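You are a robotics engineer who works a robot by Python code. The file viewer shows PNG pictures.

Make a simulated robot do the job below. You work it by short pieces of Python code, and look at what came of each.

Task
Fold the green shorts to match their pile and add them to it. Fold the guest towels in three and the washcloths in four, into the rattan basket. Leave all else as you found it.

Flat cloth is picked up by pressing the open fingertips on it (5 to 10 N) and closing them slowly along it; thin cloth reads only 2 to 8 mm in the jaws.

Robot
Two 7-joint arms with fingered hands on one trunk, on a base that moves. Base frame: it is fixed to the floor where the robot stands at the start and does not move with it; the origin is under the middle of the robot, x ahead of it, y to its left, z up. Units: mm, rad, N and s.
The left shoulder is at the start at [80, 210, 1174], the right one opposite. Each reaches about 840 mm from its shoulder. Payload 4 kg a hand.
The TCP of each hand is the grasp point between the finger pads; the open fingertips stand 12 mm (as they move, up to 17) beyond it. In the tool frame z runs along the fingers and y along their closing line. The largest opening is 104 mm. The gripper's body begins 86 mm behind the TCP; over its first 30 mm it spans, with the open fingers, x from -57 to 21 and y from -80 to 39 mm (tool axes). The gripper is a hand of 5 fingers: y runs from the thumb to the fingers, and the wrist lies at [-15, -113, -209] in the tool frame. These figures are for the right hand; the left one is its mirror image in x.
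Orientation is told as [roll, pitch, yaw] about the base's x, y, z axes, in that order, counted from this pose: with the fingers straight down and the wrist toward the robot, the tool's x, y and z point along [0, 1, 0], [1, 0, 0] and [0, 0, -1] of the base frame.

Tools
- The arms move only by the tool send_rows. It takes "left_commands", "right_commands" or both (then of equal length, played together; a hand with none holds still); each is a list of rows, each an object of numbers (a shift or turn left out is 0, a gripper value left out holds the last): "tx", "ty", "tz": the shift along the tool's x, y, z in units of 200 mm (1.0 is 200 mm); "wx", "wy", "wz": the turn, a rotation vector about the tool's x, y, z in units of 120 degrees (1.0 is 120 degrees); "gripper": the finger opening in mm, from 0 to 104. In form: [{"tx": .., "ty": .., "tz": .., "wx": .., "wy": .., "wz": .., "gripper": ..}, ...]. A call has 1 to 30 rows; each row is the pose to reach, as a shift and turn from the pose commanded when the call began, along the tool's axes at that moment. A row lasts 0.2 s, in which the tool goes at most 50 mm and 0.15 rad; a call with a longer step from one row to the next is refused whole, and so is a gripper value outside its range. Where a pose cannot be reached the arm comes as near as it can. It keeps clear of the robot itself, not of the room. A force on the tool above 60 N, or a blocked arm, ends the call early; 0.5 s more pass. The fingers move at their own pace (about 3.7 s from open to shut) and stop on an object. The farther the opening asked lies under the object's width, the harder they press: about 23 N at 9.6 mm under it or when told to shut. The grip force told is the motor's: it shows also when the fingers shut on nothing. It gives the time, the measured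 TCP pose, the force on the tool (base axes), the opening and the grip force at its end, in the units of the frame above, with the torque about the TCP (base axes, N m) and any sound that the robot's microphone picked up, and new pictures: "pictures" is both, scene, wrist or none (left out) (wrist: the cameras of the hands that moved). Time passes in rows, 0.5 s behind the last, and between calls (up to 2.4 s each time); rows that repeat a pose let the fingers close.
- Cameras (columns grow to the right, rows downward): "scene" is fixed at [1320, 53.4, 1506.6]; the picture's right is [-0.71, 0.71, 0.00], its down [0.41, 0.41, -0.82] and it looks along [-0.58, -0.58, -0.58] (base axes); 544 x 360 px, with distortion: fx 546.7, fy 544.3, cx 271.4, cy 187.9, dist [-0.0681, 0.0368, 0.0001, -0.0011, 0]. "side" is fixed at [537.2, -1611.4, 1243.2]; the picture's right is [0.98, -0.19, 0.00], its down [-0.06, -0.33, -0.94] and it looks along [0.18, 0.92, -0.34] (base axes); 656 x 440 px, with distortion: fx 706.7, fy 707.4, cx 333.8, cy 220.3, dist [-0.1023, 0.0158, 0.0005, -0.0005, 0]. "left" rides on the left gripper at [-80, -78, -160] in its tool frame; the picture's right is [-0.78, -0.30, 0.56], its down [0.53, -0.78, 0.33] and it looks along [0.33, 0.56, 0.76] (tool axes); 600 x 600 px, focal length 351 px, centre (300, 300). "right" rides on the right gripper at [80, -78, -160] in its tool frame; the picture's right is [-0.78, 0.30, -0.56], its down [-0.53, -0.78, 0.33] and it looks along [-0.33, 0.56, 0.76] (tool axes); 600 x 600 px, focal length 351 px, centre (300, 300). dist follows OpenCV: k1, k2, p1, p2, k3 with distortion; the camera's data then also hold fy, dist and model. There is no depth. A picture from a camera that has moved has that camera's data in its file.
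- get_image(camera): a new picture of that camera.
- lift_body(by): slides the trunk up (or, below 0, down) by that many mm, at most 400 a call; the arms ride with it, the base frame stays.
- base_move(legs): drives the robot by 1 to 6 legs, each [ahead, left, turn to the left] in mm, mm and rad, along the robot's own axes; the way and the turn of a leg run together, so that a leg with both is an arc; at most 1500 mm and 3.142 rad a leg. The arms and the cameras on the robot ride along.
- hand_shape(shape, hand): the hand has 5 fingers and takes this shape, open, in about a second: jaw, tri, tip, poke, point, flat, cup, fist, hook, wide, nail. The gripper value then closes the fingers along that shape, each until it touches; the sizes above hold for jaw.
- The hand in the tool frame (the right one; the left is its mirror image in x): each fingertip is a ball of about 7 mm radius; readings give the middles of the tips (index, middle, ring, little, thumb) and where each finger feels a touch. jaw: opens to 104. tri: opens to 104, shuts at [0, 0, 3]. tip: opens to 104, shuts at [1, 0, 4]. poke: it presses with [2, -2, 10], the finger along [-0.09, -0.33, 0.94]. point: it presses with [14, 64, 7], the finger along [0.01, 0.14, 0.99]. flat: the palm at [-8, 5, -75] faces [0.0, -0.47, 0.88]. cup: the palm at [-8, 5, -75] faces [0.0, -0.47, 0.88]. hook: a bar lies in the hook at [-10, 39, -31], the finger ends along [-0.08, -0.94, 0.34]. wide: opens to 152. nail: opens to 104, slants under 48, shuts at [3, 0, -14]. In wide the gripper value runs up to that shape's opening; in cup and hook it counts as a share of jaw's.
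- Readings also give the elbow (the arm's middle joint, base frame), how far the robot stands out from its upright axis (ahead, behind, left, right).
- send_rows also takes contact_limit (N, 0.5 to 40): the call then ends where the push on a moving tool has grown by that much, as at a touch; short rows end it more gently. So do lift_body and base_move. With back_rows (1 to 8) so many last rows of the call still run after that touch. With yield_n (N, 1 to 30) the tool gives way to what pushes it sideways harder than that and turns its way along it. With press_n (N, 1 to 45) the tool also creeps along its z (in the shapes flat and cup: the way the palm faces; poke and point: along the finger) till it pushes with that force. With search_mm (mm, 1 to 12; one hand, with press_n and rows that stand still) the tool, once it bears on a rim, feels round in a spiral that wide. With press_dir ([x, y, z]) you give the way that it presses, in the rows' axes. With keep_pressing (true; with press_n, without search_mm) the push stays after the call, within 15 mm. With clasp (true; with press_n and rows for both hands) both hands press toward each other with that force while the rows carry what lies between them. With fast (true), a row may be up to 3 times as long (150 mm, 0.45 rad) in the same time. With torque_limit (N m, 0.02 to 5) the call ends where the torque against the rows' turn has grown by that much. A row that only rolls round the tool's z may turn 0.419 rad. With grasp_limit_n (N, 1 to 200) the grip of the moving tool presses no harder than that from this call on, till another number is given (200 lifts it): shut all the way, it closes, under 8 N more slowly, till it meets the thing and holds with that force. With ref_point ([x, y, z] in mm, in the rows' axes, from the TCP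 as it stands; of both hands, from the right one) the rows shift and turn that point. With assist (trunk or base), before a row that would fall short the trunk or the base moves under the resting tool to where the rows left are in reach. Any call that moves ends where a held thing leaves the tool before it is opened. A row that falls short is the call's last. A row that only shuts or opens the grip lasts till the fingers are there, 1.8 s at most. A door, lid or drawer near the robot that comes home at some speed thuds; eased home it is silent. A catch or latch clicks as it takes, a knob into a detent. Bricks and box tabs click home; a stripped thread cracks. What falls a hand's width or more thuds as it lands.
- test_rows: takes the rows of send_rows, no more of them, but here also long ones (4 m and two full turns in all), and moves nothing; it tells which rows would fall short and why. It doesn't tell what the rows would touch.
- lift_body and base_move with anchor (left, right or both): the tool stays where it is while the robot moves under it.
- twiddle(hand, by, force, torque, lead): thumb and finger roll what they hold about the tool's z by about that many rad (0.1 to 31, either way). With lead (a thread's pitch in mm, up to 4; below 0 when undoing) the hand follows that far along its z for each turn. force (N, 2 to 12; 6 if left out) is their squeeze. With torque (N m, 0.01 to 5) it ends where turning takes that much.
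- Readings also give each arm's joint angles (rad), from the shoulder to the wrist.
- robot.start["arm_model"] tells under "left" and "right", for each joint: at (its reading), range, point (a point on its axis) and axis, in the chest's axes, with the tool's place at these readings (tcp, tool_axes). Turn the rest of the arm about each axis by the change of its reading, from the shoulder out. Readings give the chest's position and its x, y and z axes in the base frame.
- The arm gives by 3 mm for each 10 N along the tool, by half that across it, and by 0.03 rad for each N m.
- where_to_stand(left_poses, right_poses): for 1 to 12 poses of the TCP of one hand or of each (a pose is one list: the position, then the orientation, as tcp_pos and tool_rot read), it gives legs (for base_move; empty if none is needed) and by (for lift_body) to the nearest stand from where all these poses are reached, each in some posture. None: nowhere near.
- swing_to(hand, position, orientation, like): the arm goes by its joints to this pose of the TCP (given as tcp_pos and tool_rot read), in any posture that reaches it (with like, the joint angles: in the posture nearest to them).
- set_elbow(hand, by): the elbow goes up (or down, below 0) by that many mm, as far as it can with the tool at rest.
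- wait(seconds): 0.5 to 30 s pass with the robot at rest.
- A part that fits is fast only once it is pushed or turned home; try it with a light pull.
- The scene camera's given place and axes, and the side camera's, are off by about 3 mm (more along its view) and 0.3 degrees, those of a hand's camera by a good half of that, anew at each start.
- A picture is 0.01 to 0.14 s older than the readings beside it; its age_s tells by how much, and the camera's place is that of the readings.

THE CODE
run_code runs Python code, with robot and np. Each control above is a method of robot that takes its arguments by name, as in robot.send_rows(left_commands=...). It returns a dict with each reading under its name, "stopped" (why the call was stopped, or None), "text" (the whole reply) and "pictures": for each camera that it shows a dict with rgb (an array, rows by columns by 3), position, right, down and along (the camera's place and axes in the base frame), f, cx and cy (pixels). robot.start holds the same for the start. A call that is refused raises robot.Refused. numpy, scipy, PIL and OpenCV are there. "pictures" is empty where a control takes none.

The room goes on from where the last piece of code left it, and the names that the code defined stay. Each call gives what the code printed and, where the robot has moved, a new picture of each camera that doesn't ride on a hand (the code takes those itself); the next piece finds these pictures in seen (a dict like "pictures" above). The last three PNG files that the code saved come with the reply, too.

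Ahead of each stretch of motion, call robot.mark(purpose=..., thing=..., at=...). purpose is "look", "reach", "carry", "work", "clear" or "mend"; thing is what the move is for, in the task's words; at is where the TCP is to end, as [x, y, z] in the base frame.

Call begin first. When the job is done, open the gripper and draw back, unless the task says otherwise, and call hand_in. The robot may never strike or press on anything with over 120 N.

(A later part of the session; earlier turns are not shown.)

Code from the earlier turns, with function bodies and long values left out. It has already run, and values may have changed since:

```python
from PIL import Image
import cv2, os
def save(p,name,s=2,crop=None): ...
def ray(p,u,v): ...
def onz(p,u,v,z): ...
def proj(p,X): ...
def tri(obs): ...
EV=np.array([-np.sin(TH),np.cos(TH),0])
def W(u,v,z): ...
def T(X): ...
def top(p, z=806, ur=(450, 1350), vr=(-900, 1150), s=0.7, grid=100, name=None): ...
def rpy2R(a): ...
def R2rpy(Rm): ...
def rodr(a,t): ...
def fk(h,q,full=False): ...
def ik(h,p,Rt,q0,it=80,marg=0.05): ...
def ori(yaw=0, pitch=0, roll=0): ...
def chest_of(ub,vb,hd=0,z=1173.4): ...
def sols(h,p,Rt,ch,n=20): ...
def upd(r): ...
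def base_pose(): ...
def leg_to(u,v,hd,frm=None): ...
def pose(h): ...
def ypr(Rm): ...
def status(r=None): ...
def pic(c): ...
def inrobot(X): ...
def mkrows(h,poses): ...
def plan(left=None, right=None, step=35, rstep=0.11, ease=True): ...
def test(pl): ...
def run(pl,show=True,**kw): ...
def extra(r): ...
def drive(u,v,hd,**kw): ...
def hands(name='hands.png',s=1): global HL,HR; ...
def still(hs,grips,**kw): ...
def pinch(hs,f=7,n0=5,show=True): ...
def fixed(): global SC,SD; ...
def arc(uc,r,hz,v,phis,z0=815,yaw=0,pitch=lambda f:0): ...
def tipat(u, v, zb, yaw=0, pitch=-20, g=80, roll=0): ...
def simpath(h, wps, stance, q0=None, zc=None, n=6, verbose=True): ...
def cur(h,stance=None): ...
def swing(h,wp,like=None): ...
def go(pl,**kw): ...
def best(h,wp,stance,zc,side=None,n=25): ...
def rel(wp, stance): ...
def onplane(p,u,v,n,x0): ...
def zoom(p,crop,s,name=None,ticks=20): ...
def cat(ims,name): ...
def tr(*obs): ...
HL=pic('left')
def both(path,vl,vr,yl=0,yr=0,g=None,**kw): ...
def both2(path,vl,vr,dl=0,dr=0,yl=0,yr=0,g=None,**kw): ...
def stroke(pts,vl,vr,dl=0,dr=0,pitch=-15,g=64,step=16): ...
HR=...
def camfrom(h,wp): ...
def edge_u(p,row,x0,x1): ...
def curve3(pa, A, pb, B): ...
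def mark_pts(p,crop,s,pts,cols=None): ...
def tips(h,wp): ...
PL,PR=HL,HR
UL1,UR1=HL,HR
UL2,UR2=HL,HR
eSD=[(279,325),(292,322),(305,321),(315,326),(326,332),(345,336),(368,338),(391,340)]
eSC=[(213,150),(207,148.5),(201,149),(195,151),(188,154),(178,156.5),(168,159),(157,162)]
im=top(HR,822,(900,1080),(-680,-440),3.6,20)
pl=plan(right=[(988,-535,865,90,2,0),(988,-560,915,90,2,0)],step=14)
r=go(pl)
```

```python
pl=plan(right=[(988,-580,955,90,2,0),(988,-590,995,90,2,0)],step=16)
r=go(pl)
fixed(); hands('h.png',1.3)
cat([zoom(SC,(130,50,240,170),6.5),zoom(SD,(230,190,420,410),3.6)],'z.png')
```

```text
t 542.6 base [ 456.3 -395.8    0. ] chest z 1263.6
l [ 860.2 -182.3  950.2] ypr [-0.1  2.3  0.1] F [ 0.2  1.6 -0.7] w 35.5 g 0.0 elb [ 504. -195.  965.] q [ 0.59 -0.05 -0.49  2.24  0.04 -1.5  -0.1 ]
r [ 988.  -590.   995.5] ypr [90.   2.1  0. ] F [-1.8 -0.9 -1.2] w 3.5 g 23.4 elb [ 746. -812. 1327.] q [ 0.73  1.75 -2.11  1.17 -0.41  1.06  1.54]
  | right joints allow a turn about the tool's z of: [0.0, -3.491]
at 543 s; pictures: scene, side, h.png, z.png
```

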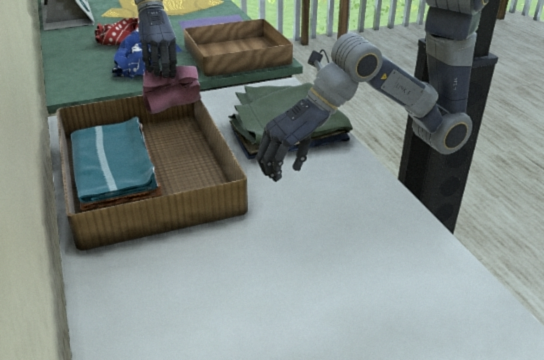

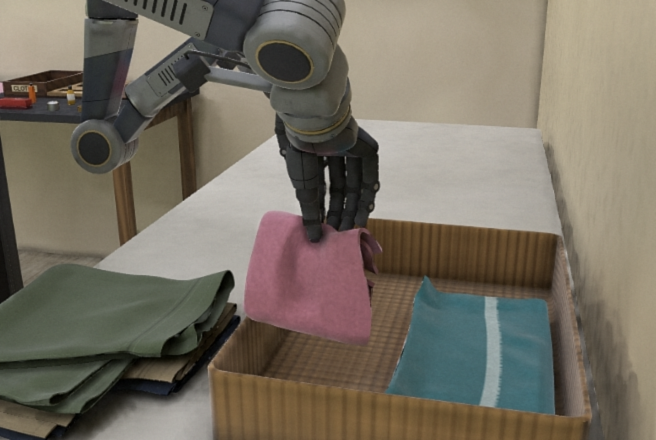

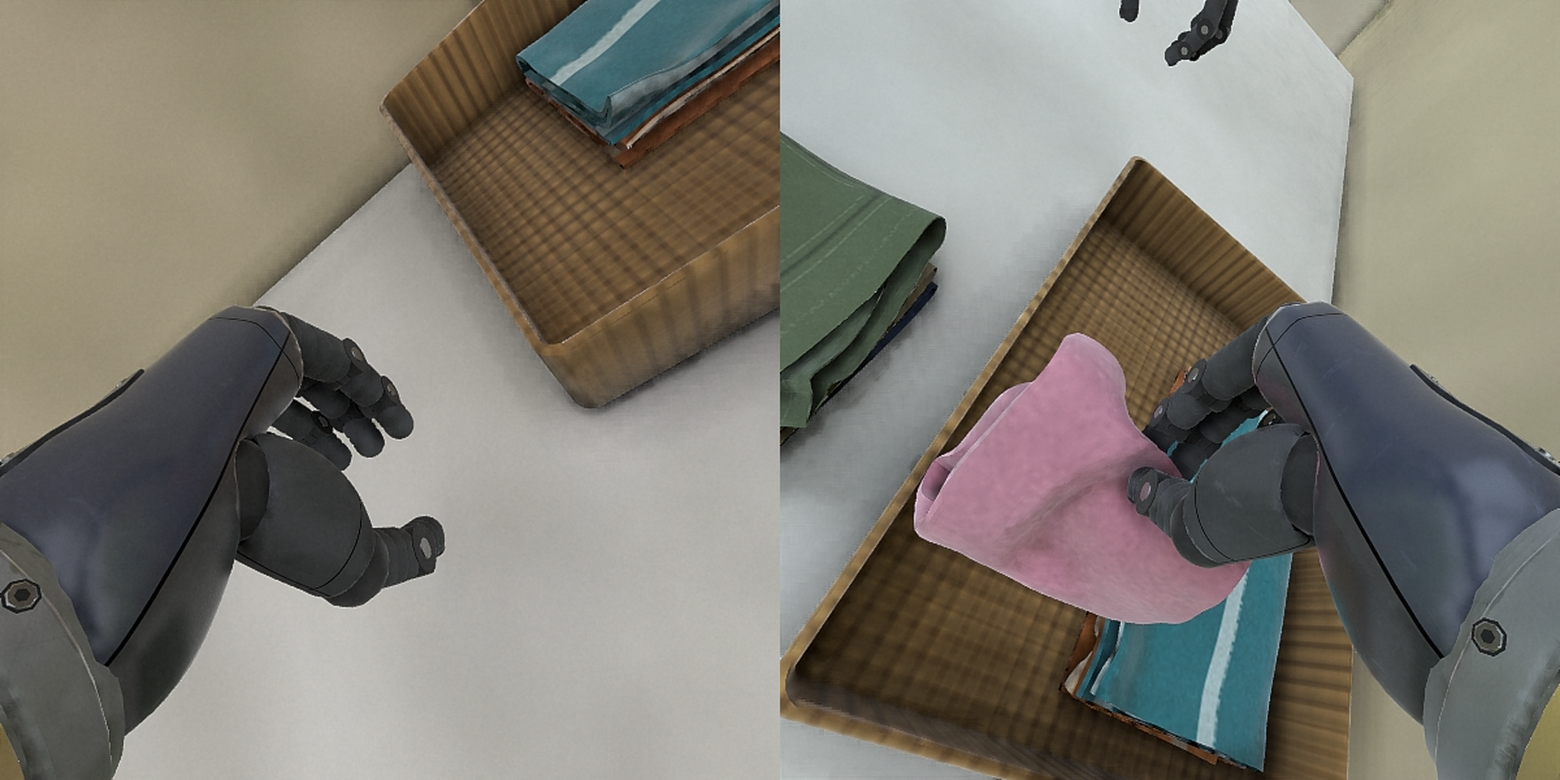

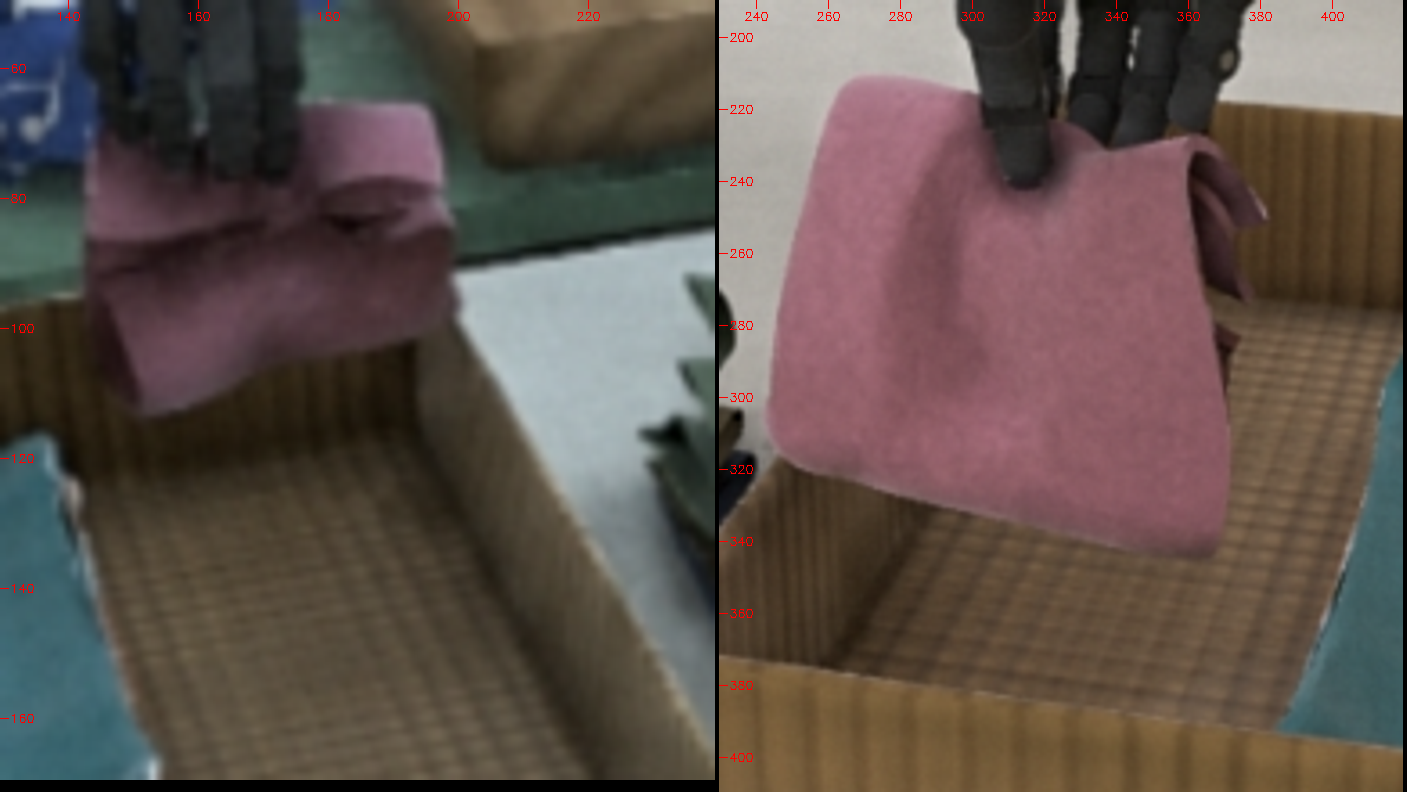

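```python
def epi(pa,a,pb,crop,s,im,col):
    o,d=ray(pa,*a)
    for t in np.arange(200,2500,1.0):
        x,y=proj(pb,o+d*t/np.linalg.norm(d))
        if crop[0]<x<crop[2] and crop[1]<y<crop[3] and int(t)%3==0: cv2.circle(im,(int((x+0.5-crop[0])*s),int((y+0.5-crop[1])*s)),1,col,-1)
def boost(p,g=0.6):
    q=dict(p); q['rgb']=(255*(p['rgb']/255.)**g).astype(np.uint8); return q
stack=[pic('scene')['rgb'].astype(float) for _ in range(6)]; S2=dict(SC); S2['rgb']=np.mean(stack,0)
crop=(132,55,212,122); im=zoom(boost(S2),crop,12,ticks=10)
for a,c in (((381,251),(255,0,0)),((377,273),(0,255,0)),((373,284),(0,0,255)),((366,343),(255,255,0))): epi(SD,a,SC,crop,12,im,c)
cat([im,zoom(boost(SD),(345,215,395,350),6,ticks=10)],'z.png')
```

```text
at 543 s; pictures: z.png
```

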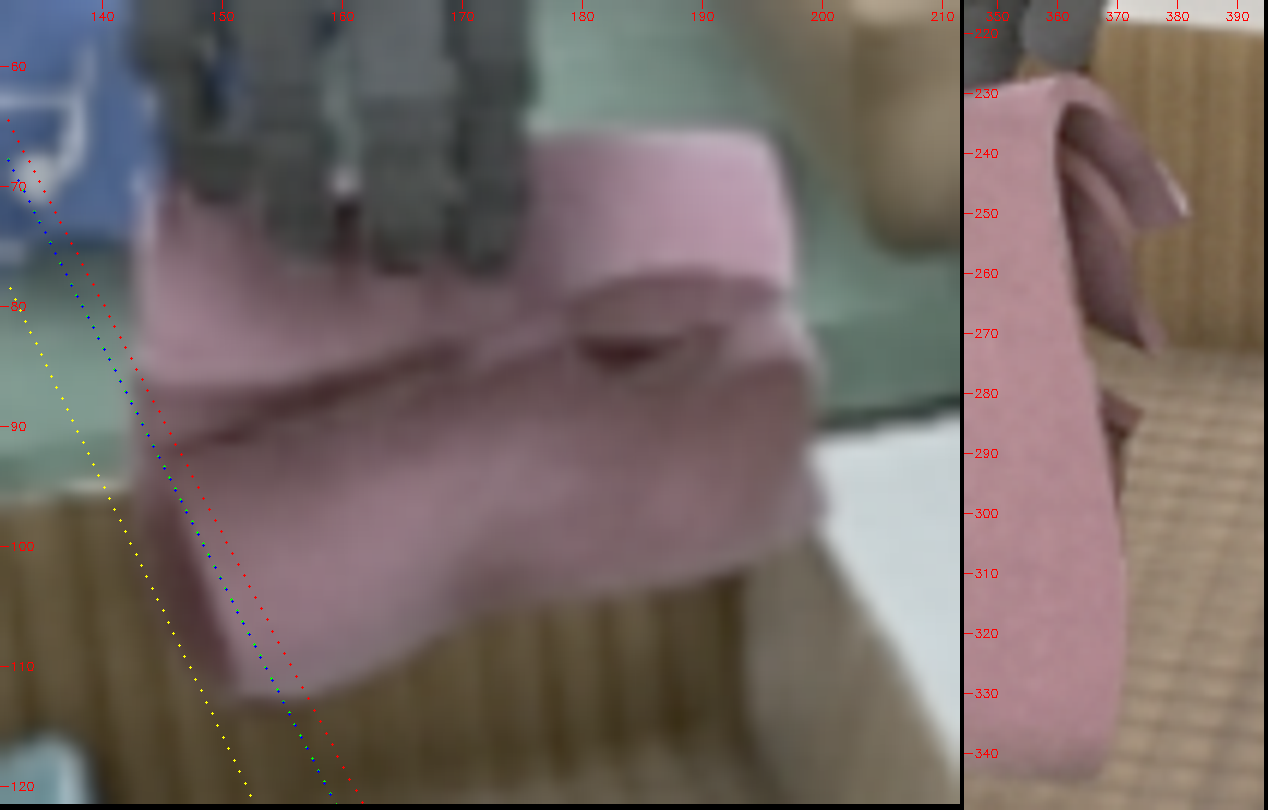

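```python
print('top tail far',tr((SD,381,251),(SC,143,86.5)))
print('2nd tail far',tr((SD,377,273),(SC,145,92)))
print('lower far',tr((SD,373,284),(SC,145,92)),tr((SD,373,284),(SC,144,88)))
print('fold far',tr((SD,366,343),(SC,148,110)))
print('ridge far',tr((SD,361,227),(HR,358,437)))
print('fold near',tr((SD,247,315),(HR,106,410)))
print('ridge near',tr((SD,268,212),(HR,228,258)),tr((SD,268,212),(SC,194,66)))
for p in [(260,322),(300,333),(340,341),(365,343)]:
    print([T(onplane(SD,*p,EV,W(0,v,0))).round().tolist() for v in (-585,-605)])
zoom(boost(HR),(90,240,380,500),3.4,'z.png');
```

```text
top tail far ([1053.0, -585.0, 975.0], [0.6, 0.6])
2nd tail far ([1050.0, -595.0, 956.0], [0.5, 0.5])
lower far ([1049.0, -609.0, 949.0], [0.6, 0.6]) ([1049.0, -619.0, 955.0], [1.7, 1.7])
fold far ([1046.0, -627.0, 892.0], [0.8, 0.8])
ridge far ([1035.0, -610.0, 1006.0], [2.5, 2.5])
fold near ([923.0, -633.0, 911.0], [0.9, 0.9])
ridge near ([926.0, -558.0, 999.0], [2.3, 2.3]) ([932.0, -583.0, 1007.0], [1.1, 1.1])
[[920.0, -585.0, 878.0], [927.0, -605.0, 890.0]]
[[966.0, -585.0, 871.0], [972.0, -605.0, 882.0]]
[[1010.0, -585.0, 867.0], [1015.0, -605.0, 879.0]]
[[1038.0, -585.0, 868.0], [1041.0, -605.0, 880.0]]
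at 543 s; pictures: z.png
```

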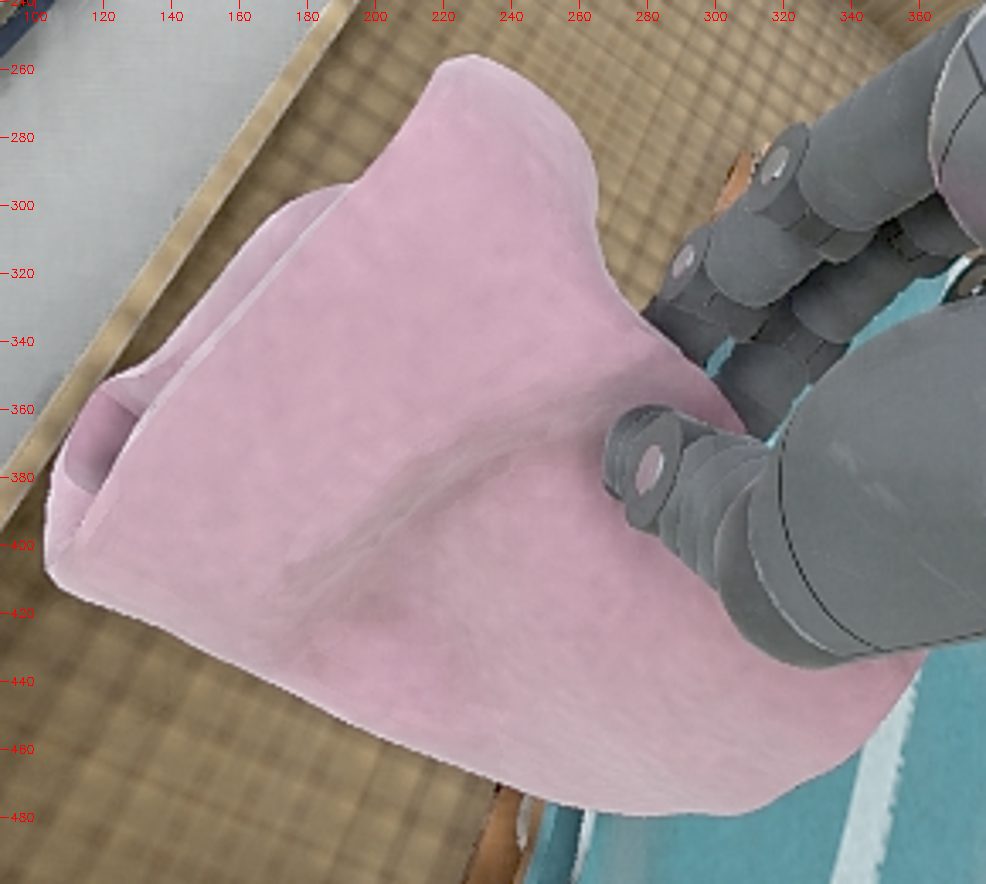

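```python
robot.mark(purpose='mend',thing='pink washcloth',at=[float(x) for x in W(988,-585,885)])
pl=plan(right=[(990,-606,950,90,2,0),(990,-606,912,90,2,0),(990,-585,886,90,2,0)],step=16)
r=go(pl)
if r is not None:
    r=still(['right'],[12,12]); status(r)
    fixed(); hands('h.png',1.3)
    cat([zoom(boost(SC,0.8),(130,80,240,190),6.5),zoom(SD,(230,260,420,410),4.4)],'z.png')
```

```text
t 545.7 base [ 456.3 -395.8    0. ] chest z 1263.6
l [ 860.1 -182.3  950.2] ypr [-0.1  2.3  0.1] F [ 0.4  1.6 -0.7] w 35.5 g 0.1 elb [ 504. -195.  965.] q [ 0.59 -0.05 -0.49  2.24  0.04 -1.5  -0.1 ]
r [ 989.4 -584.9  885.4] ypr [90.   2.1  0.1] F [ 0.2 -1.2  0.7] w 3.5 g 22.6 elb [ 766. -800. 1252.] q [ 0.66  1.5  -2.17  1.02 -0.48  0.97  1.42]
  | right joints allow a turn about the tool's z of: [1.047, -5.585]
t 546.9 base [ 456.3 -395.8    0. ] chest z 1263.6
l [ 860.1 -182.3  950.2] ypr [-0.1  2.3  0.1] F [ 0.2  1.6 -0.8] w 35.5 g 0.1 elb [ 504. -195.  965.] q [ 0.59 -0.05 -0.49  2.24  0.04 -1.5  -0.1 ]
r [ 989.5 -585.1  885.7] ypr [90.   2.1  0. ] F [ 0.3 -1.1  1.1] w 15.2 g 0.2 elb [ 766. -800. 1253.] q [ 0.66  1.5  -2.17  1.02 -0.48  0.97  1.42]
at 547 s; pictures: scene, side, h.png, z.png
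```

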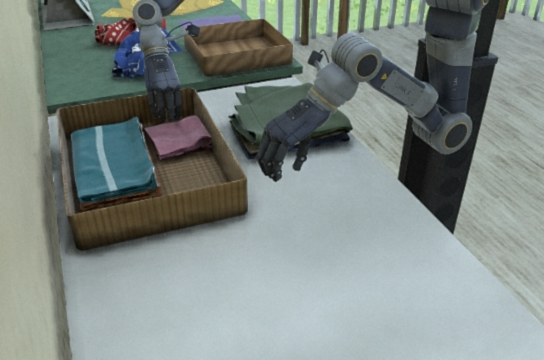

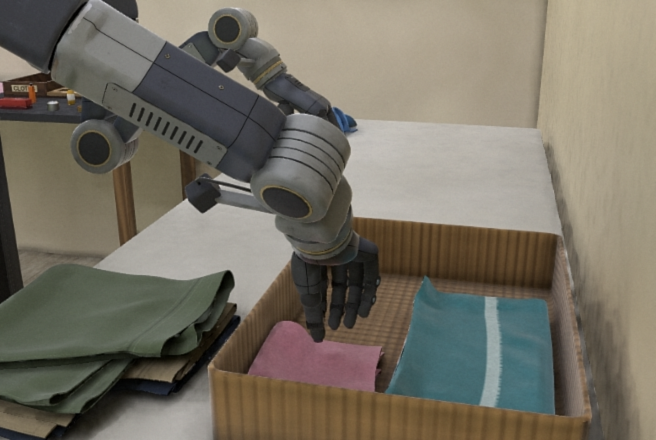

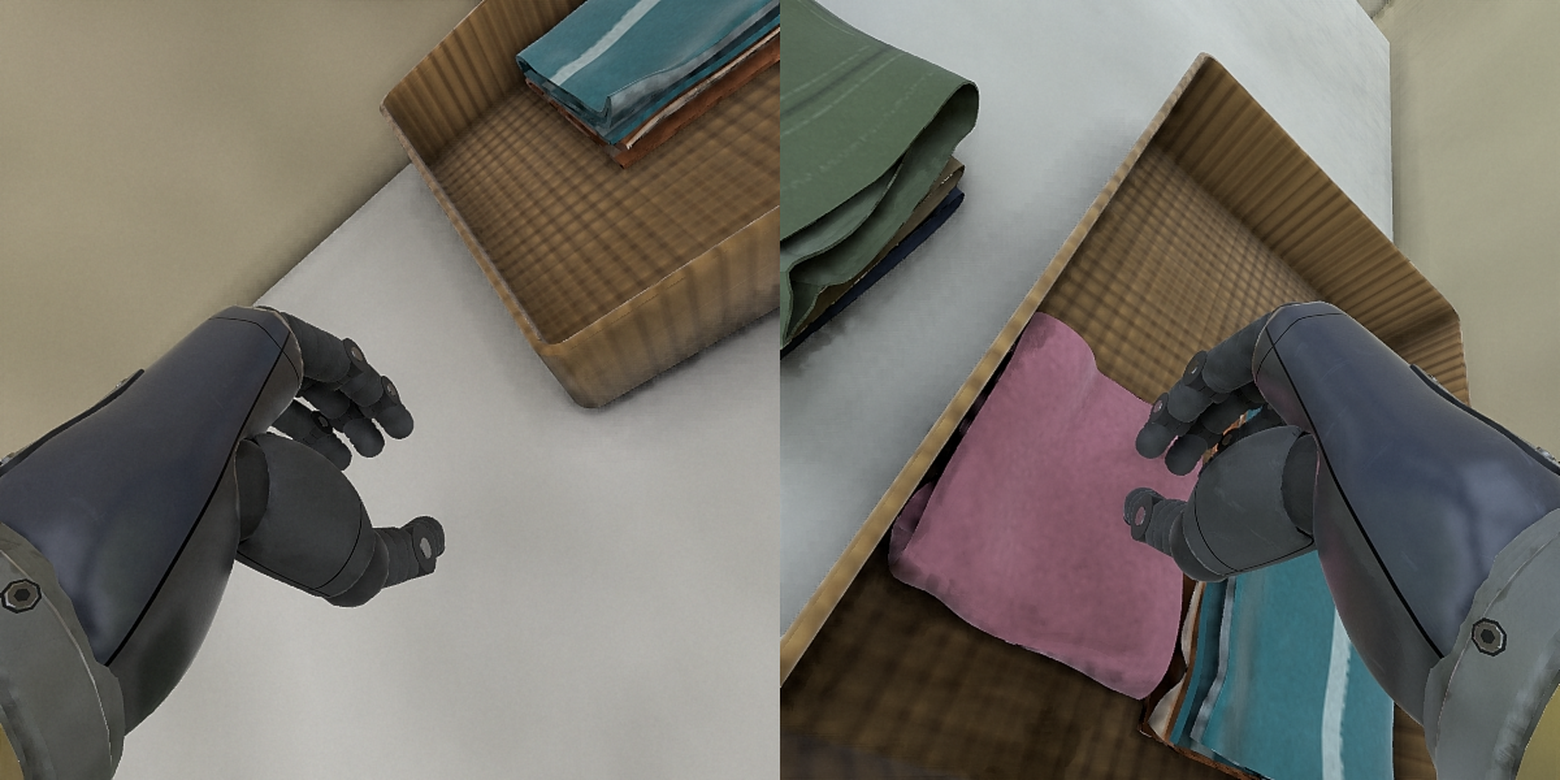

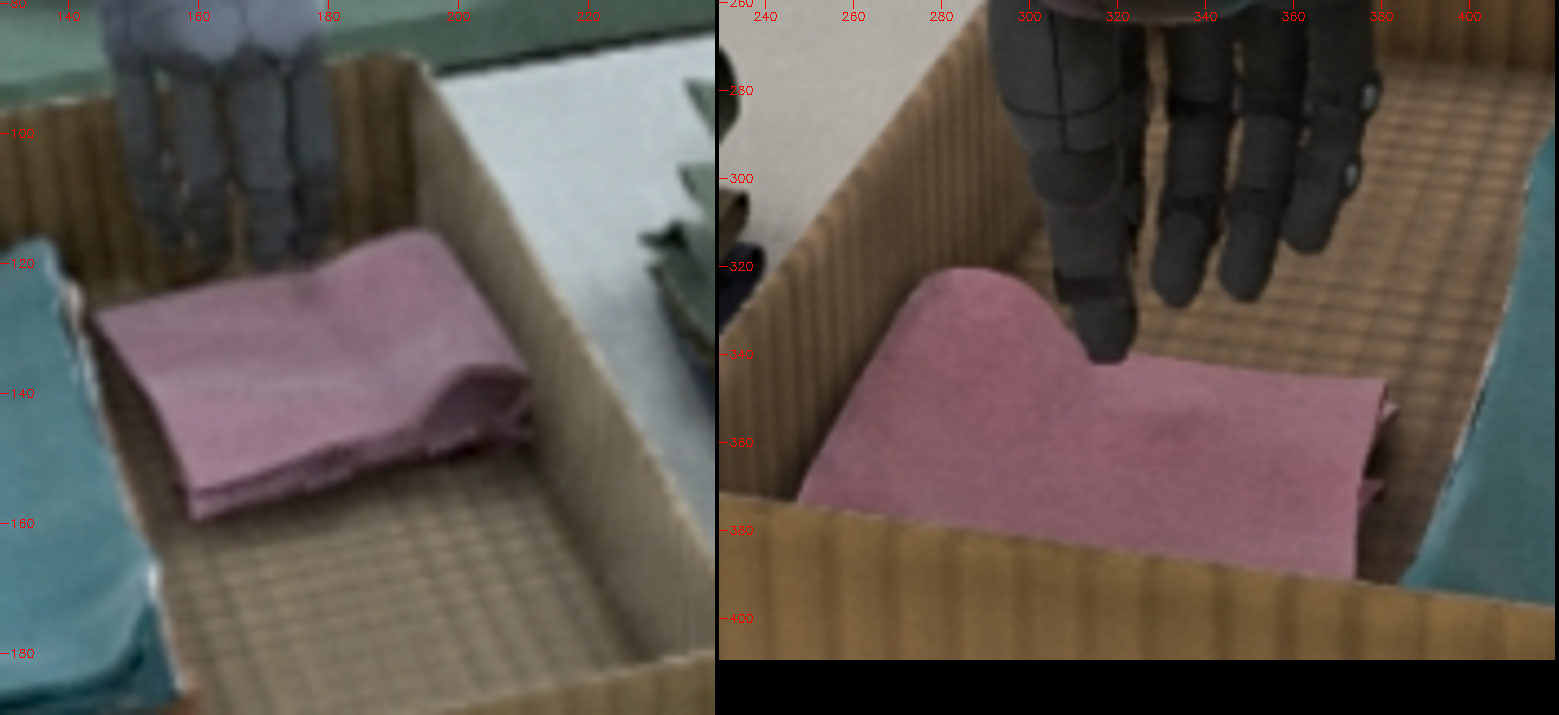

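```python
stack=[pic('scene')['rgb'].astype(float) for _ in range(6)]; S2=dict(SC); S2['rgb']=np.mean(stack,0)
crop=(138,108,218,168); im=zoom(boost(S2),crop,12,ticks=10)
for a,c in (((381,346),(255,0,0)),((384,352),(0,255,0)),((381,369),(0,0,255))): epi(SD,a,SC,crop,12,im,c)
cat([im,zoom(boost(SD),(350,330,400,395),11,ticks=10)],'z.png')
cat([top(boost(HR,0.8),824,(900,1080),(-690,-470),3.6,20),zoom(boost(HR,0.7),(70,225,260,470),2.7)],'z2.png')
```

```text
at 547 s; pictures: z.png, z2.png
```

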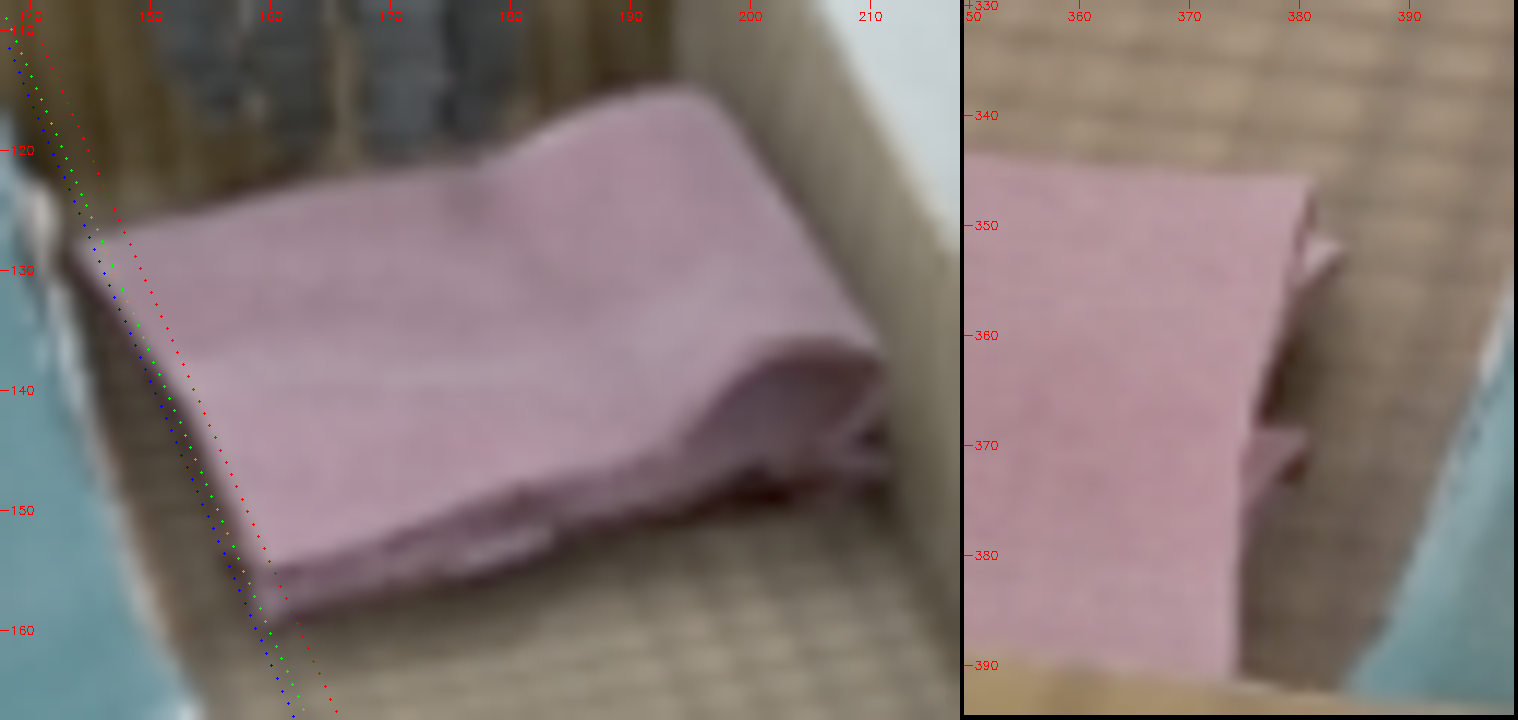

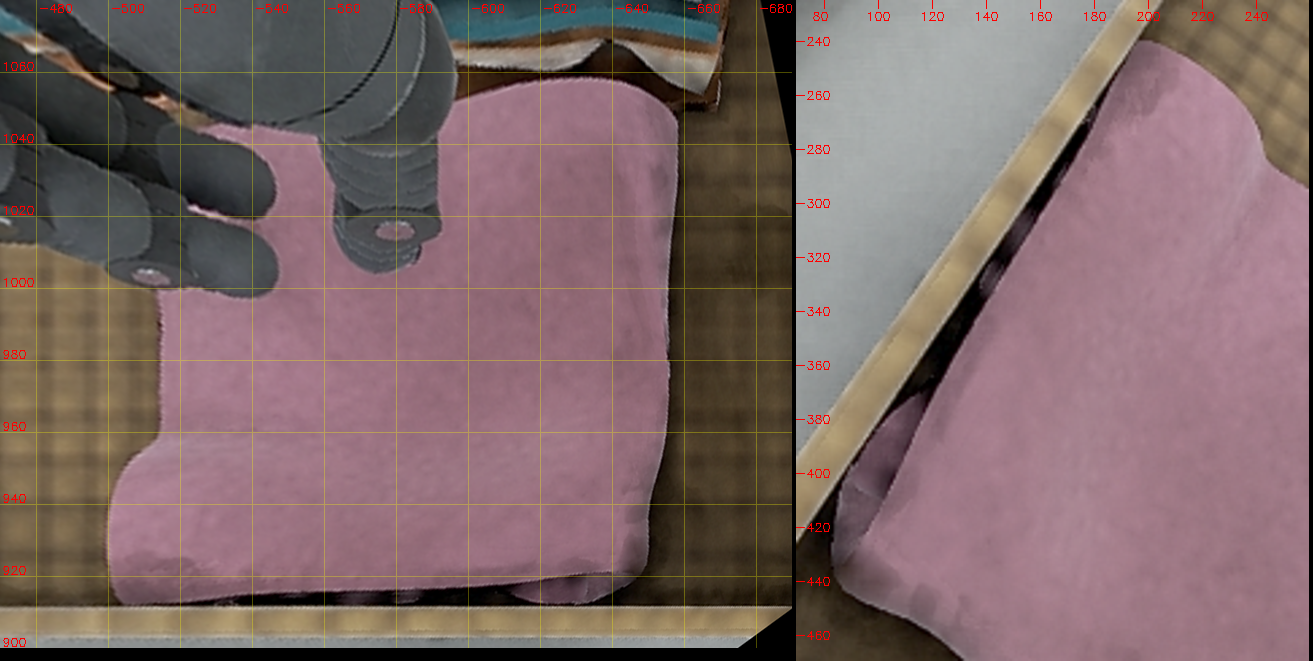

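```python
cat([zoom(boost(UL2,0.8),(310,305,510,530),4),zoom(boost(UR2,0.8),(80,200,200,345),6.2)],'z.png')
cat([zoom(boost(PL,0.8),(235,365,410,575),4.2),zoom(boost(UR1,0.8),(180,0,320,170),5.2)],'z2.png')
```

```text
at 547 s; pictures: z.png, z2.png
```

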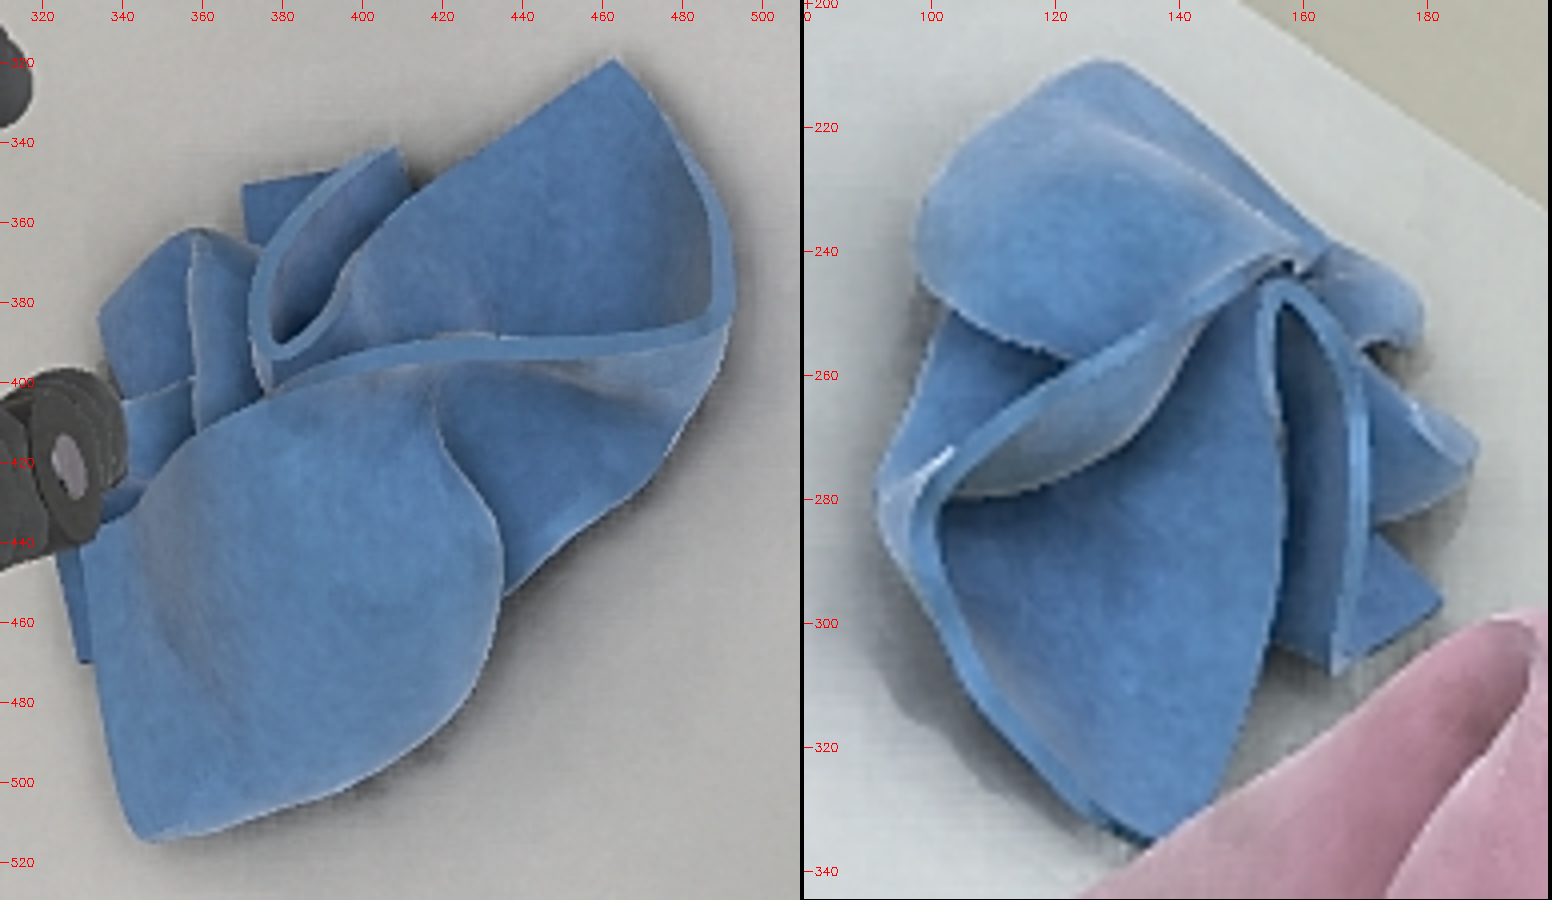

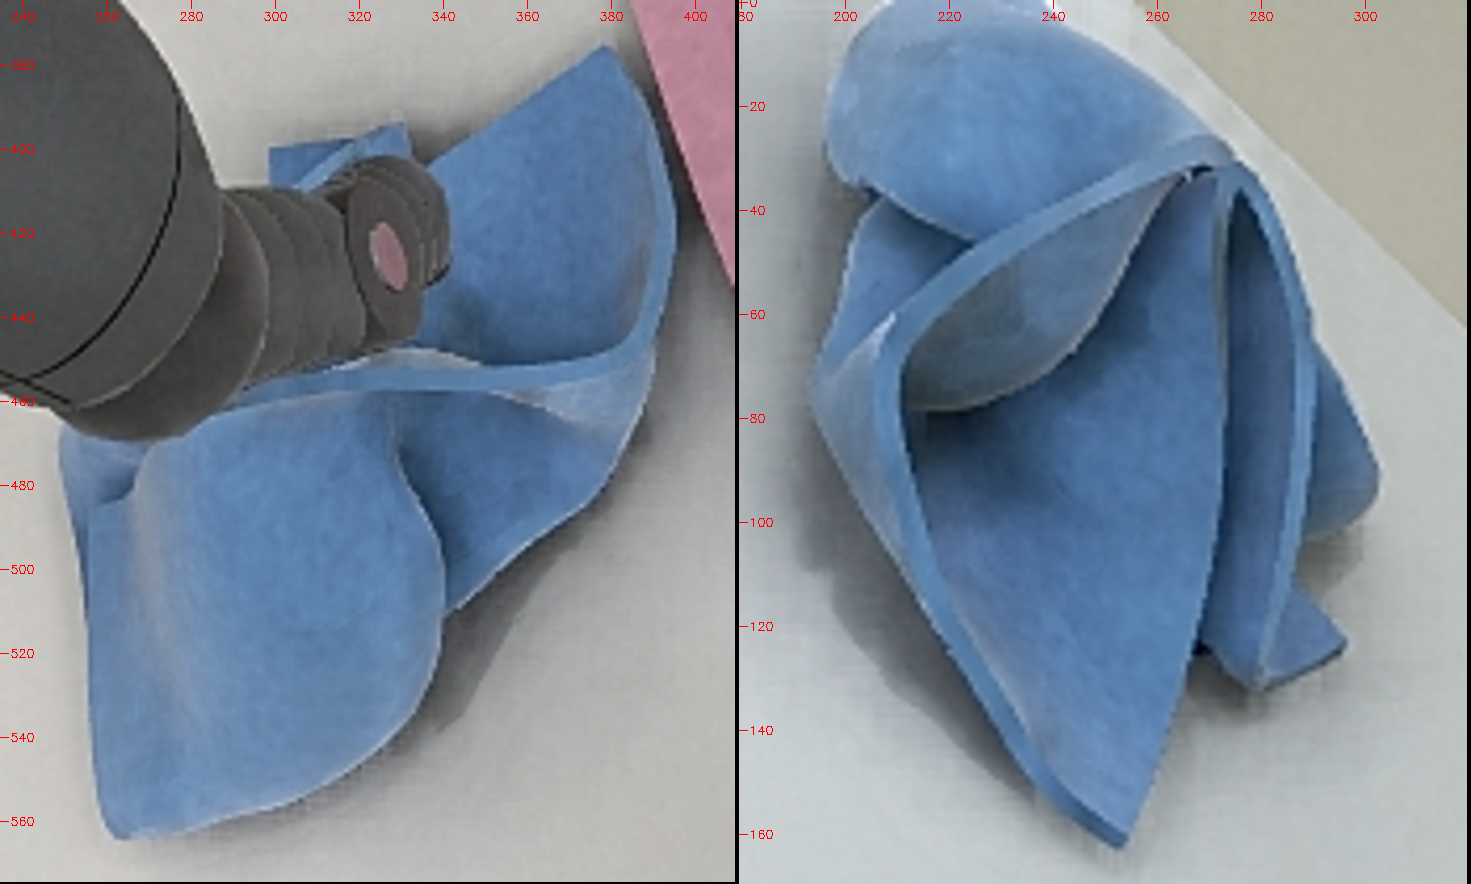

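```python
print('A',tr((UL2,463,319),(PL,378,375),(UR1,253,163)))
print('B fold',tr((UL2,409,341),(PL,330,393),(UR1,280,132),(UR2,165,308)))
print('C',tr((UL2,370,350),(PL,298,400),(UR1,296,123),(UR2,182,296)))
print('peak',tr((UL2,378,393),(UR1,275,33),(UR2,156,245)))
print('bend',tr((UL2,491,383),(PL,388,448),(UR1,208,66),(UR2,100,278)))
print('E',tr((UL2,343,514),(PL,262,564),(UR2,127,210)))
print('lobe',tr((UL2,358,362),(UR1,303,93),(UR2,188,272)))
cat([top(boost(UL2,0.8),808,(560,790),(590,860),3.2,20)],'z.png')
```

```text
A ([733.0, 620.0, 806.0], [0.2, 0.5, 0.4])
B fold ([738.0, 677.0, 816.0], [1.4, 0.7, 1.9, 1.6])
C ([751.0, 720.0, 812.0], [0.8, 0.1, 1.2, 1.5])
peak ([684.0, 712.0, 873.0], [0.5, 1.5, 1.9])
bend ([658.0, 629.0, 852.0], [0.8, 3.2, 2.0, 3.9])
E ([614.0, 807.0, 824.0], [0.8, 1.4, 0.7])
lobe ([737.0, 732.0, 840.0], [3.9, 3.9, 6.2])
at 547 s; pictures: z.png
```

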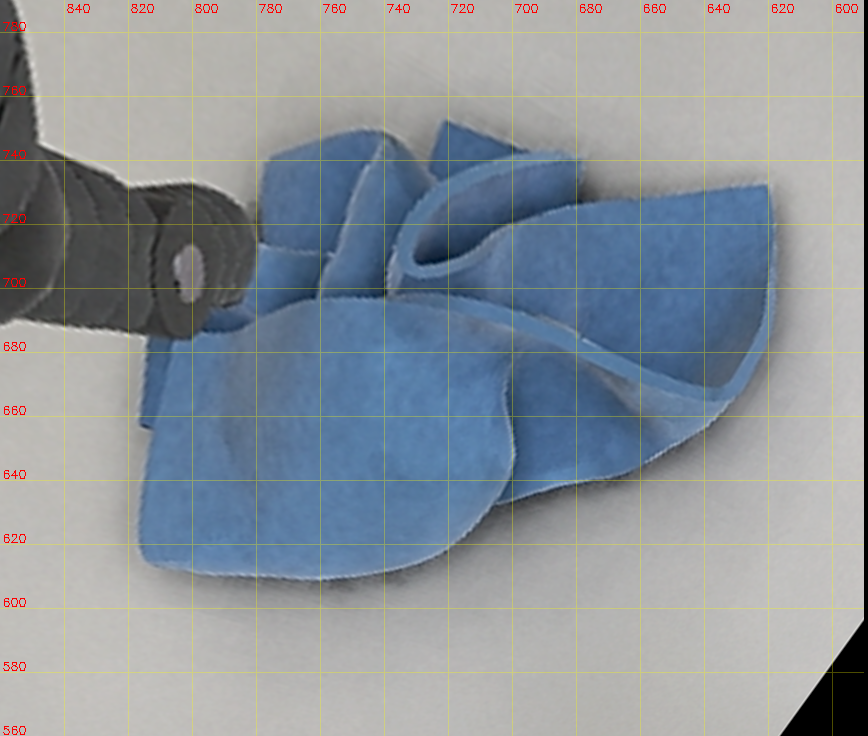

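```python
robot.mark(purpose='reach',thing='blue washcloth',at=[float(x) for x in W(697,650,819)])
r=upd(robot.lift_body(by=60))
pl=plan(left=[(860,-170,1010,-5,2,0,34),(858,-150,1005,-12,2,0,34),(856,-135,1000,-18,2,0,34)],
        right=[(965,-545,985,66,2,0,30),(900,-440,1000,30,2,0,30),(853,-356,990,0,2,0,30)],step=34,rstep=0.125)
r=go(pl)
if r is not None:
    drive(300,610,0)
    hands('h.png',1.3); VL1,VR1=HL,HR
```

```text
NOT RUN 15 rows: right hand would fall short: row 10, 11, 12, 13, 14, 15 (row 10: joint 5, 7 at its end (1 is at the shoulder); short by 22.0 mm and 0.105 rad; another posture of the arm reaches the last pose; with assist the robot looks for a place from which the rows are in reach)
at 548 s; pictures: scene, side
```

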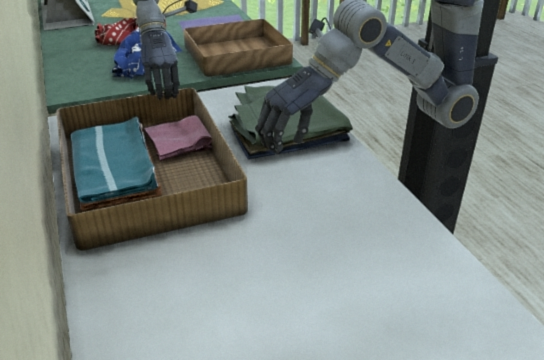

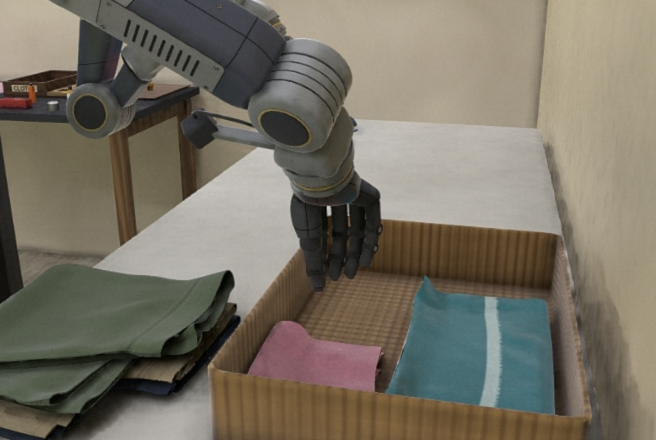

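```python
for (u,v,y) in [(873,-406,20),(873,-436,15),(893,-416,10),(873,-456,5),(873,-376,30)]:
    pl=plan(right=[(965,-560,985,66,2,0,30),(915,(v-560)/2,1000,(66+y)/2,2,0,30),(u,v,990,y,2,0,30),(u,v,900,y,2,0,30)],step=34,rstep=0.125)
    t=robot.test_rows(right_commands=mkrows('right',pl['right'])); print(u,v,y,t['text'].split('\n')[0][:150])
```

```text
873 -406 20 right hand would fall short: row 10, 11, 12, 13, 14, 15, 16 (row 10: joint 5, 7 at its end (1 is at the shoulder); short by 17.0 mm and 0.07 rad; anot
873 -436 15 right hand would fall short: row 11, 12, 13, 14, 15, 16, 17 (row 11: joint 5, 7 at its end (1 is at the shoulder); short by 22.0 mm and 0.122 rad; ano
893 -416 10 right hand would fall short: row 10, 11, 12, 13, 14, 15, 16, 17 (row 10: joint 5, 7 at its end (1 is at the shoulder); short by 8.0 mm and 0.052 rad; 
873 -456 5 right hand would fall short: row 11, 12, 13, 14, 15, 16, 17, 18 (row 11: joint 5, 7 at its end (1 is at the shoulder); short by 13.0 mm and 0.105 rad;
873 -376 30 right hand would fall short: row 9, 10, 11, 12, 13, 14 (row 9: joint 5, 7 at its end (1 is at the shoulder); short by 18.0 mm and 0.052 rad; another p
at 548 s; pictures: scene, side
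```

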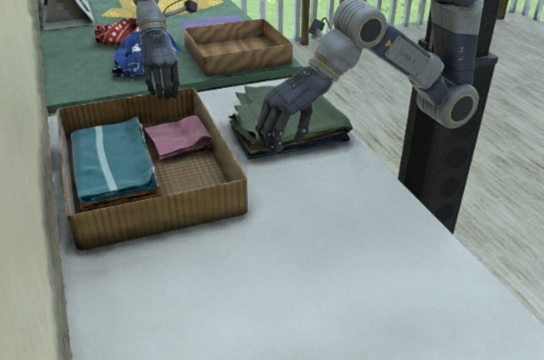

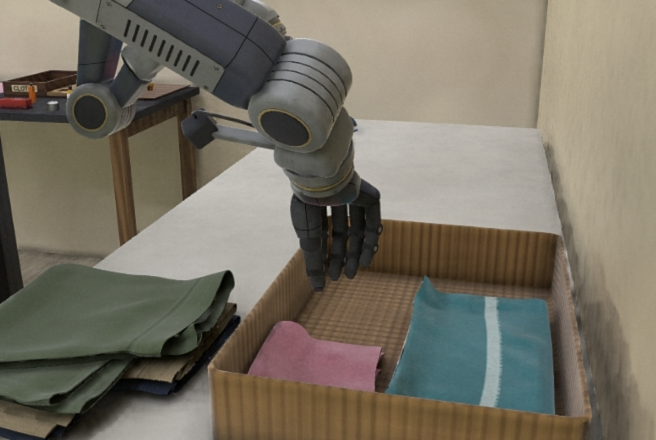

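```python
status()
for path in ([(985,-595,990,65,2,0),(950,-600,1005,25,2,0),(900,-540,1000,2,2,0),(860,-420,990,5,2,0)],
             [(985,-595,990,65,8,0),(950,-600,1005,25,14,0),(900,-540,1000,2,12,0),(860,-420,990,5,2,0)],
             [(975,-610,990,65,2,0),(920,-640,1005,25,2,0),(870,-600,1000,0,2,0),(860,-420,990,5,2,0)]):
    pl=plan(right=[p+(30,) for p in path],step=34,rstep=0.125)
    t=robot.test_rows(right_commands=mkrows('right',pl['right'])); print(len(pl['right']),t['text'].split('\n')[0][:170])
```

```text
t 548.3 base [ 456.3 -395.8    0. ] chest z 1323.4
l [ 859.8 -182.4 1009.6] ypr [-0.1  2.3  0.1] F [-0.3  0.3  0.9] w 35.5 g 0.1 elb [ 504. -196. 1025.] q [ 0.6  -0.06 -0.5   2.24  0.04 -1.5  -0.1 ]
r [ 990.3 -585.4  944.9] ypr [90.   2.1  0.1] F [-0.9  1.1  0.8] w 14.4 g 0.0 elb [ 768. -799. 1314.] q [ 0.65  1.5  -2.19  1.01 -0.45  0.96  1.4 ]
20 right hand would fall short: row 13, 14, 15, 16, 17, 18, 19, 20 (row 13: joint 5, 7 at its end (1 is at the shoulder); short by 10.0 mm and 0.07 rad; another posture of t
20 every row is in reach
22 right hand would fall short: row 14, 15, 16, 17, 18, 19, 20, 21, 22 (row 14: joint 5 at its end (1 is at the shoulder); short by 16.0 mm and 0.105 rad; another posture of
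at 548 s; pictures: scene, side
```

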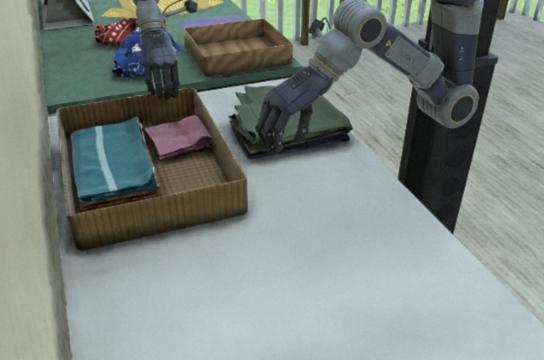

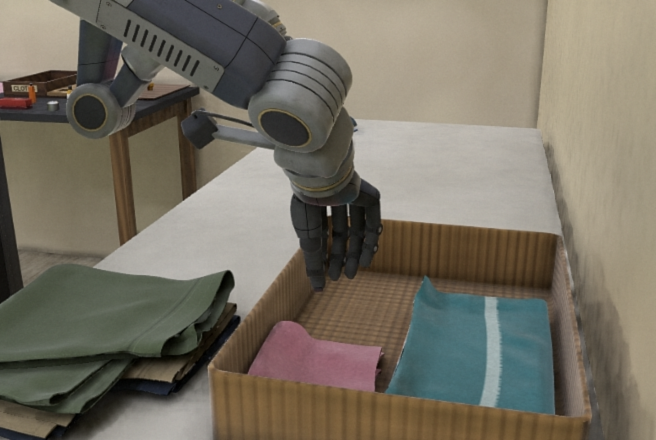

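```python
pl=plan(left=[(860,-180,1010,-3,2,0,34),(859,-177,1008,-8,2,0,34),(858,-173,1004,-13,2,0,34),(856,-168,1000,-18,2,0,34)],
        right=[(985,-595,990,65,8,0,30),(950,-600,1005,25,14,0,30),(900,-540,1000,4,12,0,30),(858,-410,985,8,2,0,30)],step=34,rstep=0.125)
r=go(pl)
if r is not None:
    drive(295,618,0)
    hands('h.png',1.3); VL1,VR1=HL,HR
```

```text
t 553.6 base [ 456.3 -395.8    0. ] chest z 1324.4
l [ 856.2 -168.2 1000.4] ypr [-17.9   2.1  -0.1] F [-1.9  1.5 -0.8] w 33.9 g 0.1 elb [ 516. -194. 1025.] q [ 0.7  -0.01 -0.38  2.16  0.38 -1.57 -0.52]
r [ 857.8 -410.5  984.3] ypr [ 7.9  2.2 -0.1] F [-2.   0.5  0.6] w 32.0 g 0.0 elb [ 817. -713. 1292.] q [ 0.31  1.43 -2.06  2.    0.52 -1.34  1.87]
  | left joints allow a turn about the tool's z of: [3.665, -1.396]
  | right joints allow a turn about the tool's z of: [1.571, -6.283]
t 559.4 base [ 3.015e+02  6.039e+02 -5.000e-01] chest z 1324.4
l [ 701.1  827.7 1000.2] ypr [-18.4   2.1  -0.1] F [-2.3  0.9  0.4] w 33.9 g 0.1 elb [ 360.  805. 1025.] q [ 0.7  -0.01 -0.38  2.16  0.38 -1.57 -0.52]
r [700.3 585.9 984.5] ypr [ 7.4  2.2 -0.1] F [-0.2 -1.   1.3] w 32.0 g 0.1 elb [ 657.  283. 1292.] q [ 0.31  1.43 -2.06  2.    0.52 -1.34  1.87]
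at 559 s; pictures: scene, side, h.png
```

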